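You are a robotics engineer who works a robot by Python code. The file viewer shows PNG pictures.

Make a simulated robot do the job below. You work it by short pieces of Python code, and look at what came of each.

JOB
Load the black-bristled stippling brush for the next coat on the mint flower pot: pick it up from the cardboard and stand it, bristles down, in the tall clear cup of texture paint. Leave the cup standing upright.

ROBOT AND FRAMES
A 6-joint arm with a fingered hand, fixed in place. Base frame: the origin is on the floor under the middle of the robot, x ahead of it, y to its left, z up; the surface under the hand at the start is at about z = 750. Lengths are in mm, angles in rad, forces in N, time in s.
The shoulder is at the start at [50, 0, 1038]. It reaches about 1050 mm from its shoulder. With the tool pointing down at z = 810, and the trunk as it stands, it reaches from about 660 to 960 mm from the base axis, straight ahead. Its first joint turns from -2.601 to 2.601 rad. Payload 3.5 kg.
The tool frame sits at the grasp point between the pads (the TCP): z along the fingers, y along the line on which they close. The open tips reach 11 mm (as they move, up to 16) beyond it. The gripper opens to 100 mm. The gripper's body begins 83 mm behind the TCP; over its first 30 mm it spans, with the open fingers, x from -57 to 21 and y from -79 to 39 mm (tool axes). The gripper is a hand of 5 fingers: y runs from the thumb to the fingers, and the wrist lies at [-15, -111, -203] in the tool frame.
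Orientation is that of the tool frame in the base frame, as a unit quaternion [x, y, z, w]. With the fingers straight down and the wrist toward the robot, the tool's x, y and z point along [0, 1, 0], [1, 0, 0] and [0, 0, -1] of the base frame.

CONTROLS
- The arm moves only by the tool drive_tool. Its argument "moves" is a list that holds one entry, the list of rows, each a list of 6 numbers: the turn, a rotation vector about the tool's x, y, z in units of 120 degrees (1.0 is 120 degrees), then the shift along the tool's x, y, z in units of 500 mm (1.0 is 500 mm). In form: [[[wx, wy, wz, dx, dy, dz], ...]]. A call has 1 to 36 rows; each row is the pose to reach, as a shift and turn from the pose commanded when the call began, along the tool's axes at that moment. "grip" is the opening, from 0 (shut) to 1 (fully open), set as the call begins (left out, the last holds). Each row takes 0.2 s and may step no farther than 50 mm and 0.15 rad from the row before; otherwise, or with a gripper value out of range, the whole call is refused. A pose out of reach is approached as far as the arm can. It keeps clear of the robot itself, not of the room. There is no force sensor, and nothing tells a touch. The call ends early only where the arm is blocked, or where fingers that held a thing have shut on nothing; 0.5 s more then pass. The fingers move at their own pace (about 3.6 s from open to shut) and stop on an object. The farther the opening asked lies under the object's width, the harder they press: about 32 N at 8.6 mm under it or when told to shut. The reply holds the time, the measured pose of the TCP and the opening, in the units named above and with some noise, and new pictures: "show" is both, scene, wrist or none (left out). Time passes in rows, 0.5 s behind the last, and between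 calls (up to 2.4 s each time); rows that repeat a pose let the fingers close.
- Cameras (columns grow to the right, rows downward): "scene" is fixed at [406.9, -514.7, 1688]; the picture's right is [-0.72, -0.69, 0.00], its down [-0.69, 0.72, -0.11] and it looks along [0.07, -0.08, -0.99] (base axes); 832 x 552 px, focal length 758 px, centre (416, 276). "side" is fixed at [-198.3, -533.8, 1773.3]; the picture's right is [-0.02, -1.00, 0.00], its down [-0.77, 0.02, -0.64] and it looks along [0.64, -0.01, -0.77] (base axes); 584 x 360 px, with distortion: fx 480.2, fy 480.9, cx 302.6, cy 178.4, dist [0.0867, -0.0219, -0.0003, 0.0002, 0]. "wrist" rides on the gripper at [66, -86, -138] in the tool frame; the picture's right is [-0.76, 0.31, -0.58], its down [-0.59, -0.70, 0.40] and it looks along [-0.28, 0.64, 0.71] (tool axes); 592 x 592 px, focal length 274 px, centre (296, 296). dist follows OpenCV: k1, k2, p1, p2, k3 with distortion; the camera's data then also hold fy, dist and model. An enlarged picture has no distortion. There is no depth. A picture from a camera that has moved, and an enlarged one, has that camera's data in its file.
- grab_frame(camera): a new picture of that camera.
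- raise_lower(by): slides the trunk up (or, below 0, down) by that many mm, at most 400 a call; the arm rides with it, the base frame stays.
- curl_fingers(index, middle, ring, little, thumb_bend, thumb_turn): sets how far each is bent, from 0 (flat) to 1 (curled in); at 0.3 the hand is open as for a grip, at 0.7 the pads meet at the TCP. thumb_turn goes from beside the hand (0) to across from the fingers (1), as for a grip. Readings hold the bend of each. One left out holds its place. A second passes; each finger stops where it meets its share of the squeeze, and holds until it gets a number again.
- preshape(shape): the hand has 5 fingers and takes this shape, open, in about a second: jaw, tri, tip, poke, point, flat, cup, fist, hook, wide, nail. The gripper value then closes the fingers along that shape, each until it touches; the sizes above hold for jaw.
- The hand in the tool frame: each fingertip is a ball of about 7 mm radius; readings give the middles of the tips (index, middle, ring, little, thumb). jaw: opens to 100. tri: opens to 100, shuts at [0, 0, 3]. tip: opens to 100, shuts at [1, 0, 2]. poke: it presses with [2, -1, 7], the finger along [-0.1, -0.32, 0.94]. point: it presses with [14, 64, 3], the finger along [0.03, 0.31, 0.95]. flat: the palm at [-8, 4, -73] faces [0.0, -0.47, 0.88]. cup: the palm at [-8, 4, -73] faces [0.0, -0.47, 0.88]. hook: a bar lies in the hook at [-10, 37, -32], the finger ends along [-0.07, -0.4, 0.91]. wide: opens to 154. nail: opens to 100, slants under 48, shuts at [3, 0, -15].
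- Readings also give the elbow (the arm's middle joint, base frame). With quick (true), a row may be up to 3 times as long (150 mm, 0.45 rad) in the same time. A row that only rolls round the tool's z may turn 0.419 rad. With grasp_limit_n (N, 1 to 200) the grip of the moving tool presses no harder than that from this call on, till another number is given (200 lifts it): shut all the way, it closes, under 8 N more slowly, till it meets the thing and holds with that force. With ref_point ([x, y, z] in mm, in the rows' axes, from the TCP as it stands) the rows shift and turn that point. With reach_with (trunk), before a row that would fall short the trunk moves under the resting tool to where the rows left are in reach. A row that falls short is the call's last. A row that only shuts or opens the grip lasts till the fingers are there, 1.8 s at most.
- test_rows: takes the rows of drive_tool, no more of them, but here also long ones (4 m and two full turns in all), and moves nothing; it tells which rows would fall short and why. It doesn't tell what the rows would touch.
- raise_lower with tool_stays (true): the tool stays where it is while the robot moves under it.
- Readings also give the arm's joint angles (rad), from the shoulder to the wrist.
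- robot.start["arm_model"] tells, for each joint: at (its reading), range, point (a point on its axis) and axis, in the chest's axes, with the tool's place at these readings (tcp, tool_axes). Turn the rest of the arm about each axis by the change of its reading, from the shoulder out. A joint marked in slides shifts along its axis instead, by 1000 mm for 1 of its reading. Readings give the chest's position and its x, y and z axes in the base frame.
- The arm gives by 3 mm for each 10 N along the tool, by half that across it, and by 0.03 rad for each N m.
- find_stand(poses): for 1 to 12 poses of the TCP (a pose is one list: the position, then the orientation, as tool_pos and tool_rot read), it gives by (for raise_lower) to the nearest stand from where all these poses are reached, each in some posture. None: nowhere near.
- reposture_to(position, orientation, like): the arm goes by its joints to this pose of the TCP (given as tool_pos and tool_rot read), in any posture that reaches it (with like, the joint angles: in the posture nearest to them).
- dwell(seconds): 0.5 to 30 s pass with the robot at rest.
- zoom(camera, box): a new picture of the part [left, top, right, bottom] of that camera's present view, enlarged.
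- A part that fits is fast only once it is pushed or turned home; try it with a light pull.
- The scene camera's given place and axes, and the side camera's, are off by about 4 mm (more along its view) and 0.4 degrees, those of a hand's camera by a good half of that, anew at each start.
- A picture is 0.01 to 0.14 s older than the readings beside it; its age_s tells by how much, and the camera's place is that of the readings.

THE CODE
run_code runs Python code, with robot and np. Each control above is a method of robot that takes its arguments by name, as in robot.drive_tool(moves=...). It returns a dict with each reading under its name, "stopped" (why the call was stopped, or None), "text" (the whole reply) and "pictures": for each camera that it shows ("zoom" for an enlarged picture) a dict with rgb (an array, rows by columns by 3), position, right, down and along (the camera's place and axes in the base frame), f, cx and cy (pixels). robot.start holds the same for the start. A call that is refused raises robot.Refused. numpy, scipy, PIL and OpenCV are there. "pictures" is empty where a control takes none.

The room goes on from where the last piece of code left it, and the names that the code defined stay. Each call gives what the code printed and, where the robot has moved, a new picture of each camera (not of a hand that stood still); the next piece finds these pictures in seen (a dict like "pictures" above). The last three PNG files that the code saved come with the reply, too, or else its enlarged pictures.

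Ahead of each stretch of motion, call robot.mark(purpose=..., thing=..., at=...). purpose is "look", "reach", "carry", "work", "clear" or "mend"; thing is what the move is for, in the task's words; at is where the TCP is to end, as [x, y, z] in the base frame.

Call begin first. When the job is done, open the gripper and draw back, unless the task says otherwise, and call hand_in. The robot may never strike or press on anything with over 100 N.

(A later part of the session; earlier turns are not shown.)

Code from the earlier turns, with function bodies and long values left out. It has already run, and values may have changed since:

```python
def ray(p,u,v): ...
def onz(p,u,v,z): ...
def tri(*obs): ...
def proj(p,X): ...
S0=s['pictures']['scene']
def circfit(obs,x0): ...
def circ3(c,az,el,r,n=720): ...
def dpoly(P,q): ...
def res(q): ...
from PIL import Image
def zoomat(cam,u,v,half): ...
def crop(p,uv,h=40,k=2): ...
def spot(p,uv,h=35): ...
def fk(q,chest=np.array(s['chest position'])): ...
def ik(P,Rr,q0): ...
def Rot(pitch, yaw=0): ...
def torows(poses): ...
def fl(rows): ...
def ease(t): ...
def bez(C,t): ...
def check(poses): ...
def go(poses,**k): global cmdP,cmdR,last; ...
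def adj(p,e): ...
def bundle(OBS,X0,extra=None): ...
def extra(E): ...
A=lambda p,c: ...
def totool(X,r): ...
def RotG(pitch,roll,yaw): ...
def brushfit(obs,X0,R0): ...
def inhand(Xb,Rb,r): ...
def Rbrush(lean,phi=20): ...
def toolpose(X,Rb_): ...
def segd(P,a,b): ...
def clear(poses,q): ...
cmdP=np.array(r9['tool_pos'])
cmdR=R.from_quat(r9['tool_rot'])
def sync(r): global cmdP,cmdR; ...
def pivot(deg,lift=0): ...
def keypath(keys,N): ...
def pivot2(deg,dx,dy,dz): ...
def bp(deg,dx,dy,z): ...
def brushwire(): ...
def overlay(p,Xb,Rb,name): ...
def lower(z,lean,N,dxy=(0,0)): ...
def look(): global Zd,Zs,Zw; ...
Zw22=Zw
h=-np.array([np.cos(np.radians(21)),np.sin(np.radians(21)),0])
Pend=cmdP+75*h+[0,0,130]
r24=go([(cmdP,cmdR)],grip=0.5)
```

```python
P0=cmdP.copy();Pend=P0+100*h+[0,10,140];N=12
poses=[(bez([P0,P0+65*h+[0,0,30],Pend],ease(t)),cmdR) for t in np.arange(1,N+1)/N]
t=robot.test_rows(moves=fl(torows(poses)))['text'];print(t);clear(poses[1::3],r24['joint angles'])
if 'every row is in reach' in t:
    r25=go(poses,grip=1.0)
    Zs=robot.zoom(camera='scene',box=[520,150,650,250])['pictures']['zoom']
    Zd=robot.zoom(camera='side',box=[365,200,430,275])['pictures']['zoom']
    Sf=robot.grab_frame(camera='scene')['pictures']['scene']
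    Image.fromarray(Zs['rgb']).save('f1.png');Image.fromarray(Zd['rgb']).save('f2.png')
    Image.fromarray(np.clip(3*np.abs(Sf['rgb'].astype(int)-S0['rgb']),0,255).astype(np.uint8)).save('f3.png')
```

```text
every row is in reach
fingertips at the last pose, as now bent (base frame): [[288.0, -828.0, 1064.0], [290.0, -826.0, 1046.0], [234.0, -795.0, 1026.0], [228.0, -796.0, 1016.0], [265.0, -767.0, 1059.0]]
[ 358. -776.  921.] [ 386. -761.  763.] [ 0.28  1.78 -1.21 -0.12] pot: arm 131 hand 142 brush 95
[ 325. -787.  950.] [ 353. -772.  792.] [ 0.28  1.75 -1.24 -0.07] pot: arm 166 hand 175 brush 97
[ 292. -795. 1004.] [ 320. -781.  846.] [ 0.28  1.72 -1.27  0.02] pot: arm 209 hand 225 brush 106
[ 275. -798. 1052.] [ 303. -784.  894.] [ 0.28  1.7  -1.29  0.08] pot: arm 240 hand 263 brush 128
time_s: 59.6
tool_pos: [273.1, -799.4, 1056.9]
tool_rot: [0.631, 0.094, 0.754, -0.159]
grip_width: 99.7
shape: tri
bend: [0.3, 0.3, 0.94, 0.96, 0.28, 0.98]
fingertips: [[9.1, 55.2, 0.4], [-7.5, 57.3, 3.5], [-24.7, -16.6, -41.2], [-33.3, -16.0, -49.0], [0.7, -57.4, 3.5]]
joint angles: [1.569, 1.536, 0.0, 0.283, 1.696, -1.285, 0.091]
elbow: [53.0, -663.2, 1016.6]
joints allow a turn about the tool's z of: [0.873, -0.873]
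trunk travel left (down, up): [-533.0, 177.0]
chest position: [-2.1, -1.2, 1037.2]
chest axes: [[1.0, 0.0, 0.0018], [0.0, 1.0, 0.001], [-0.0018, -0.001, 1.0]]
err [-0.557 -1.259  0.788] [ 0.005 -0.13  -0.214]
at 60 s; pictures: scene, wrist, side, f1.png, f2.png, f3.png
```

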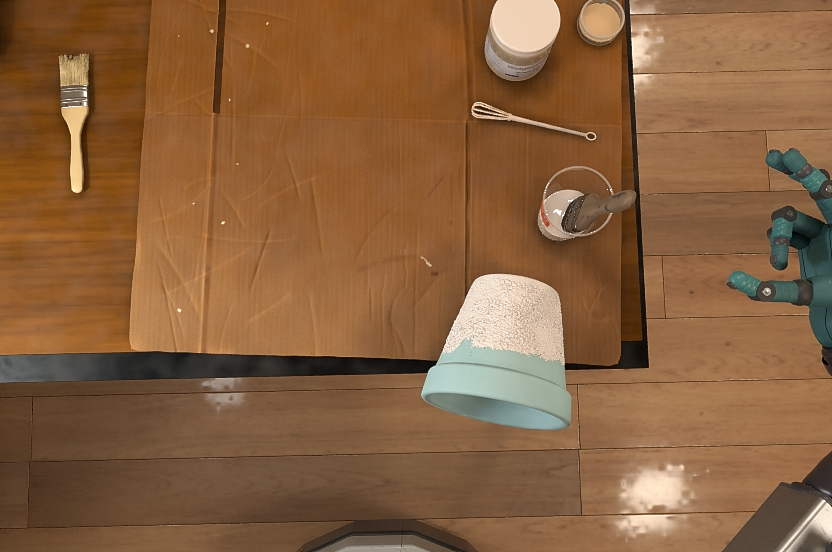

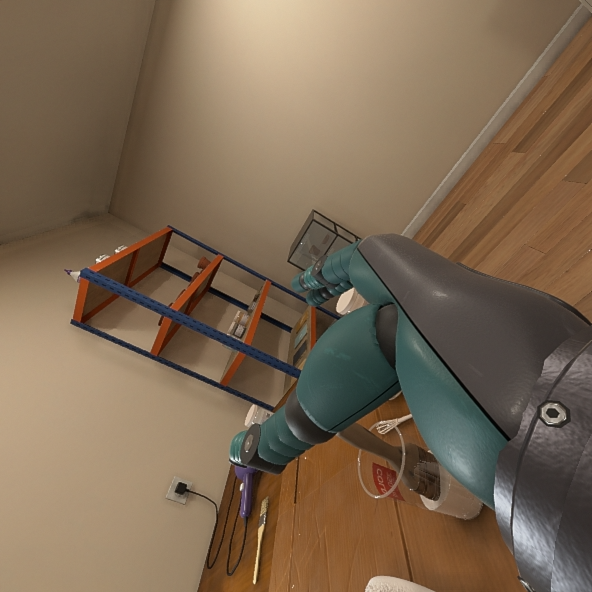

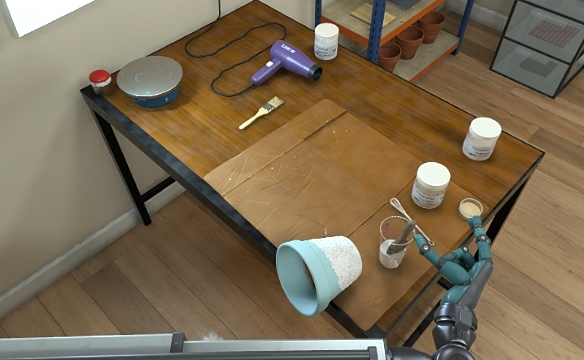

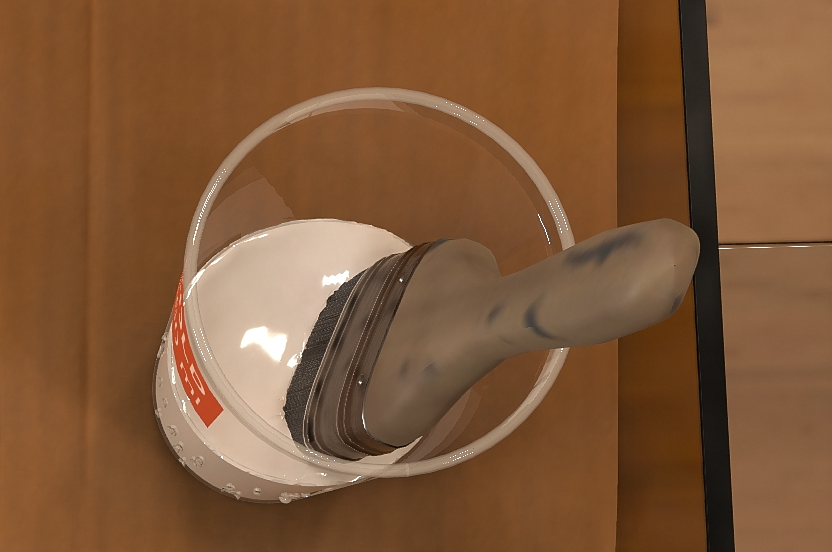

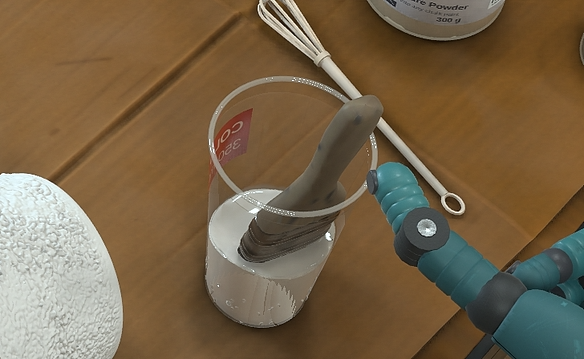

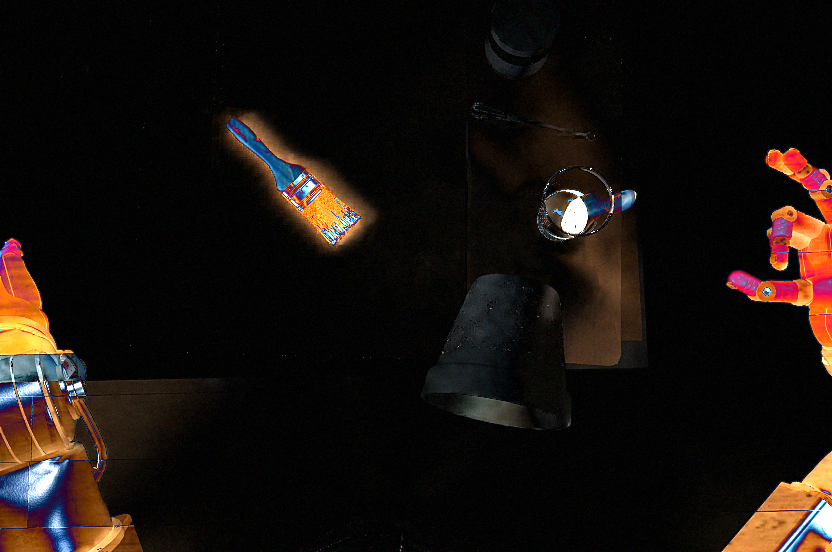

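Request:
hand_in()

```text
Handed in.
```

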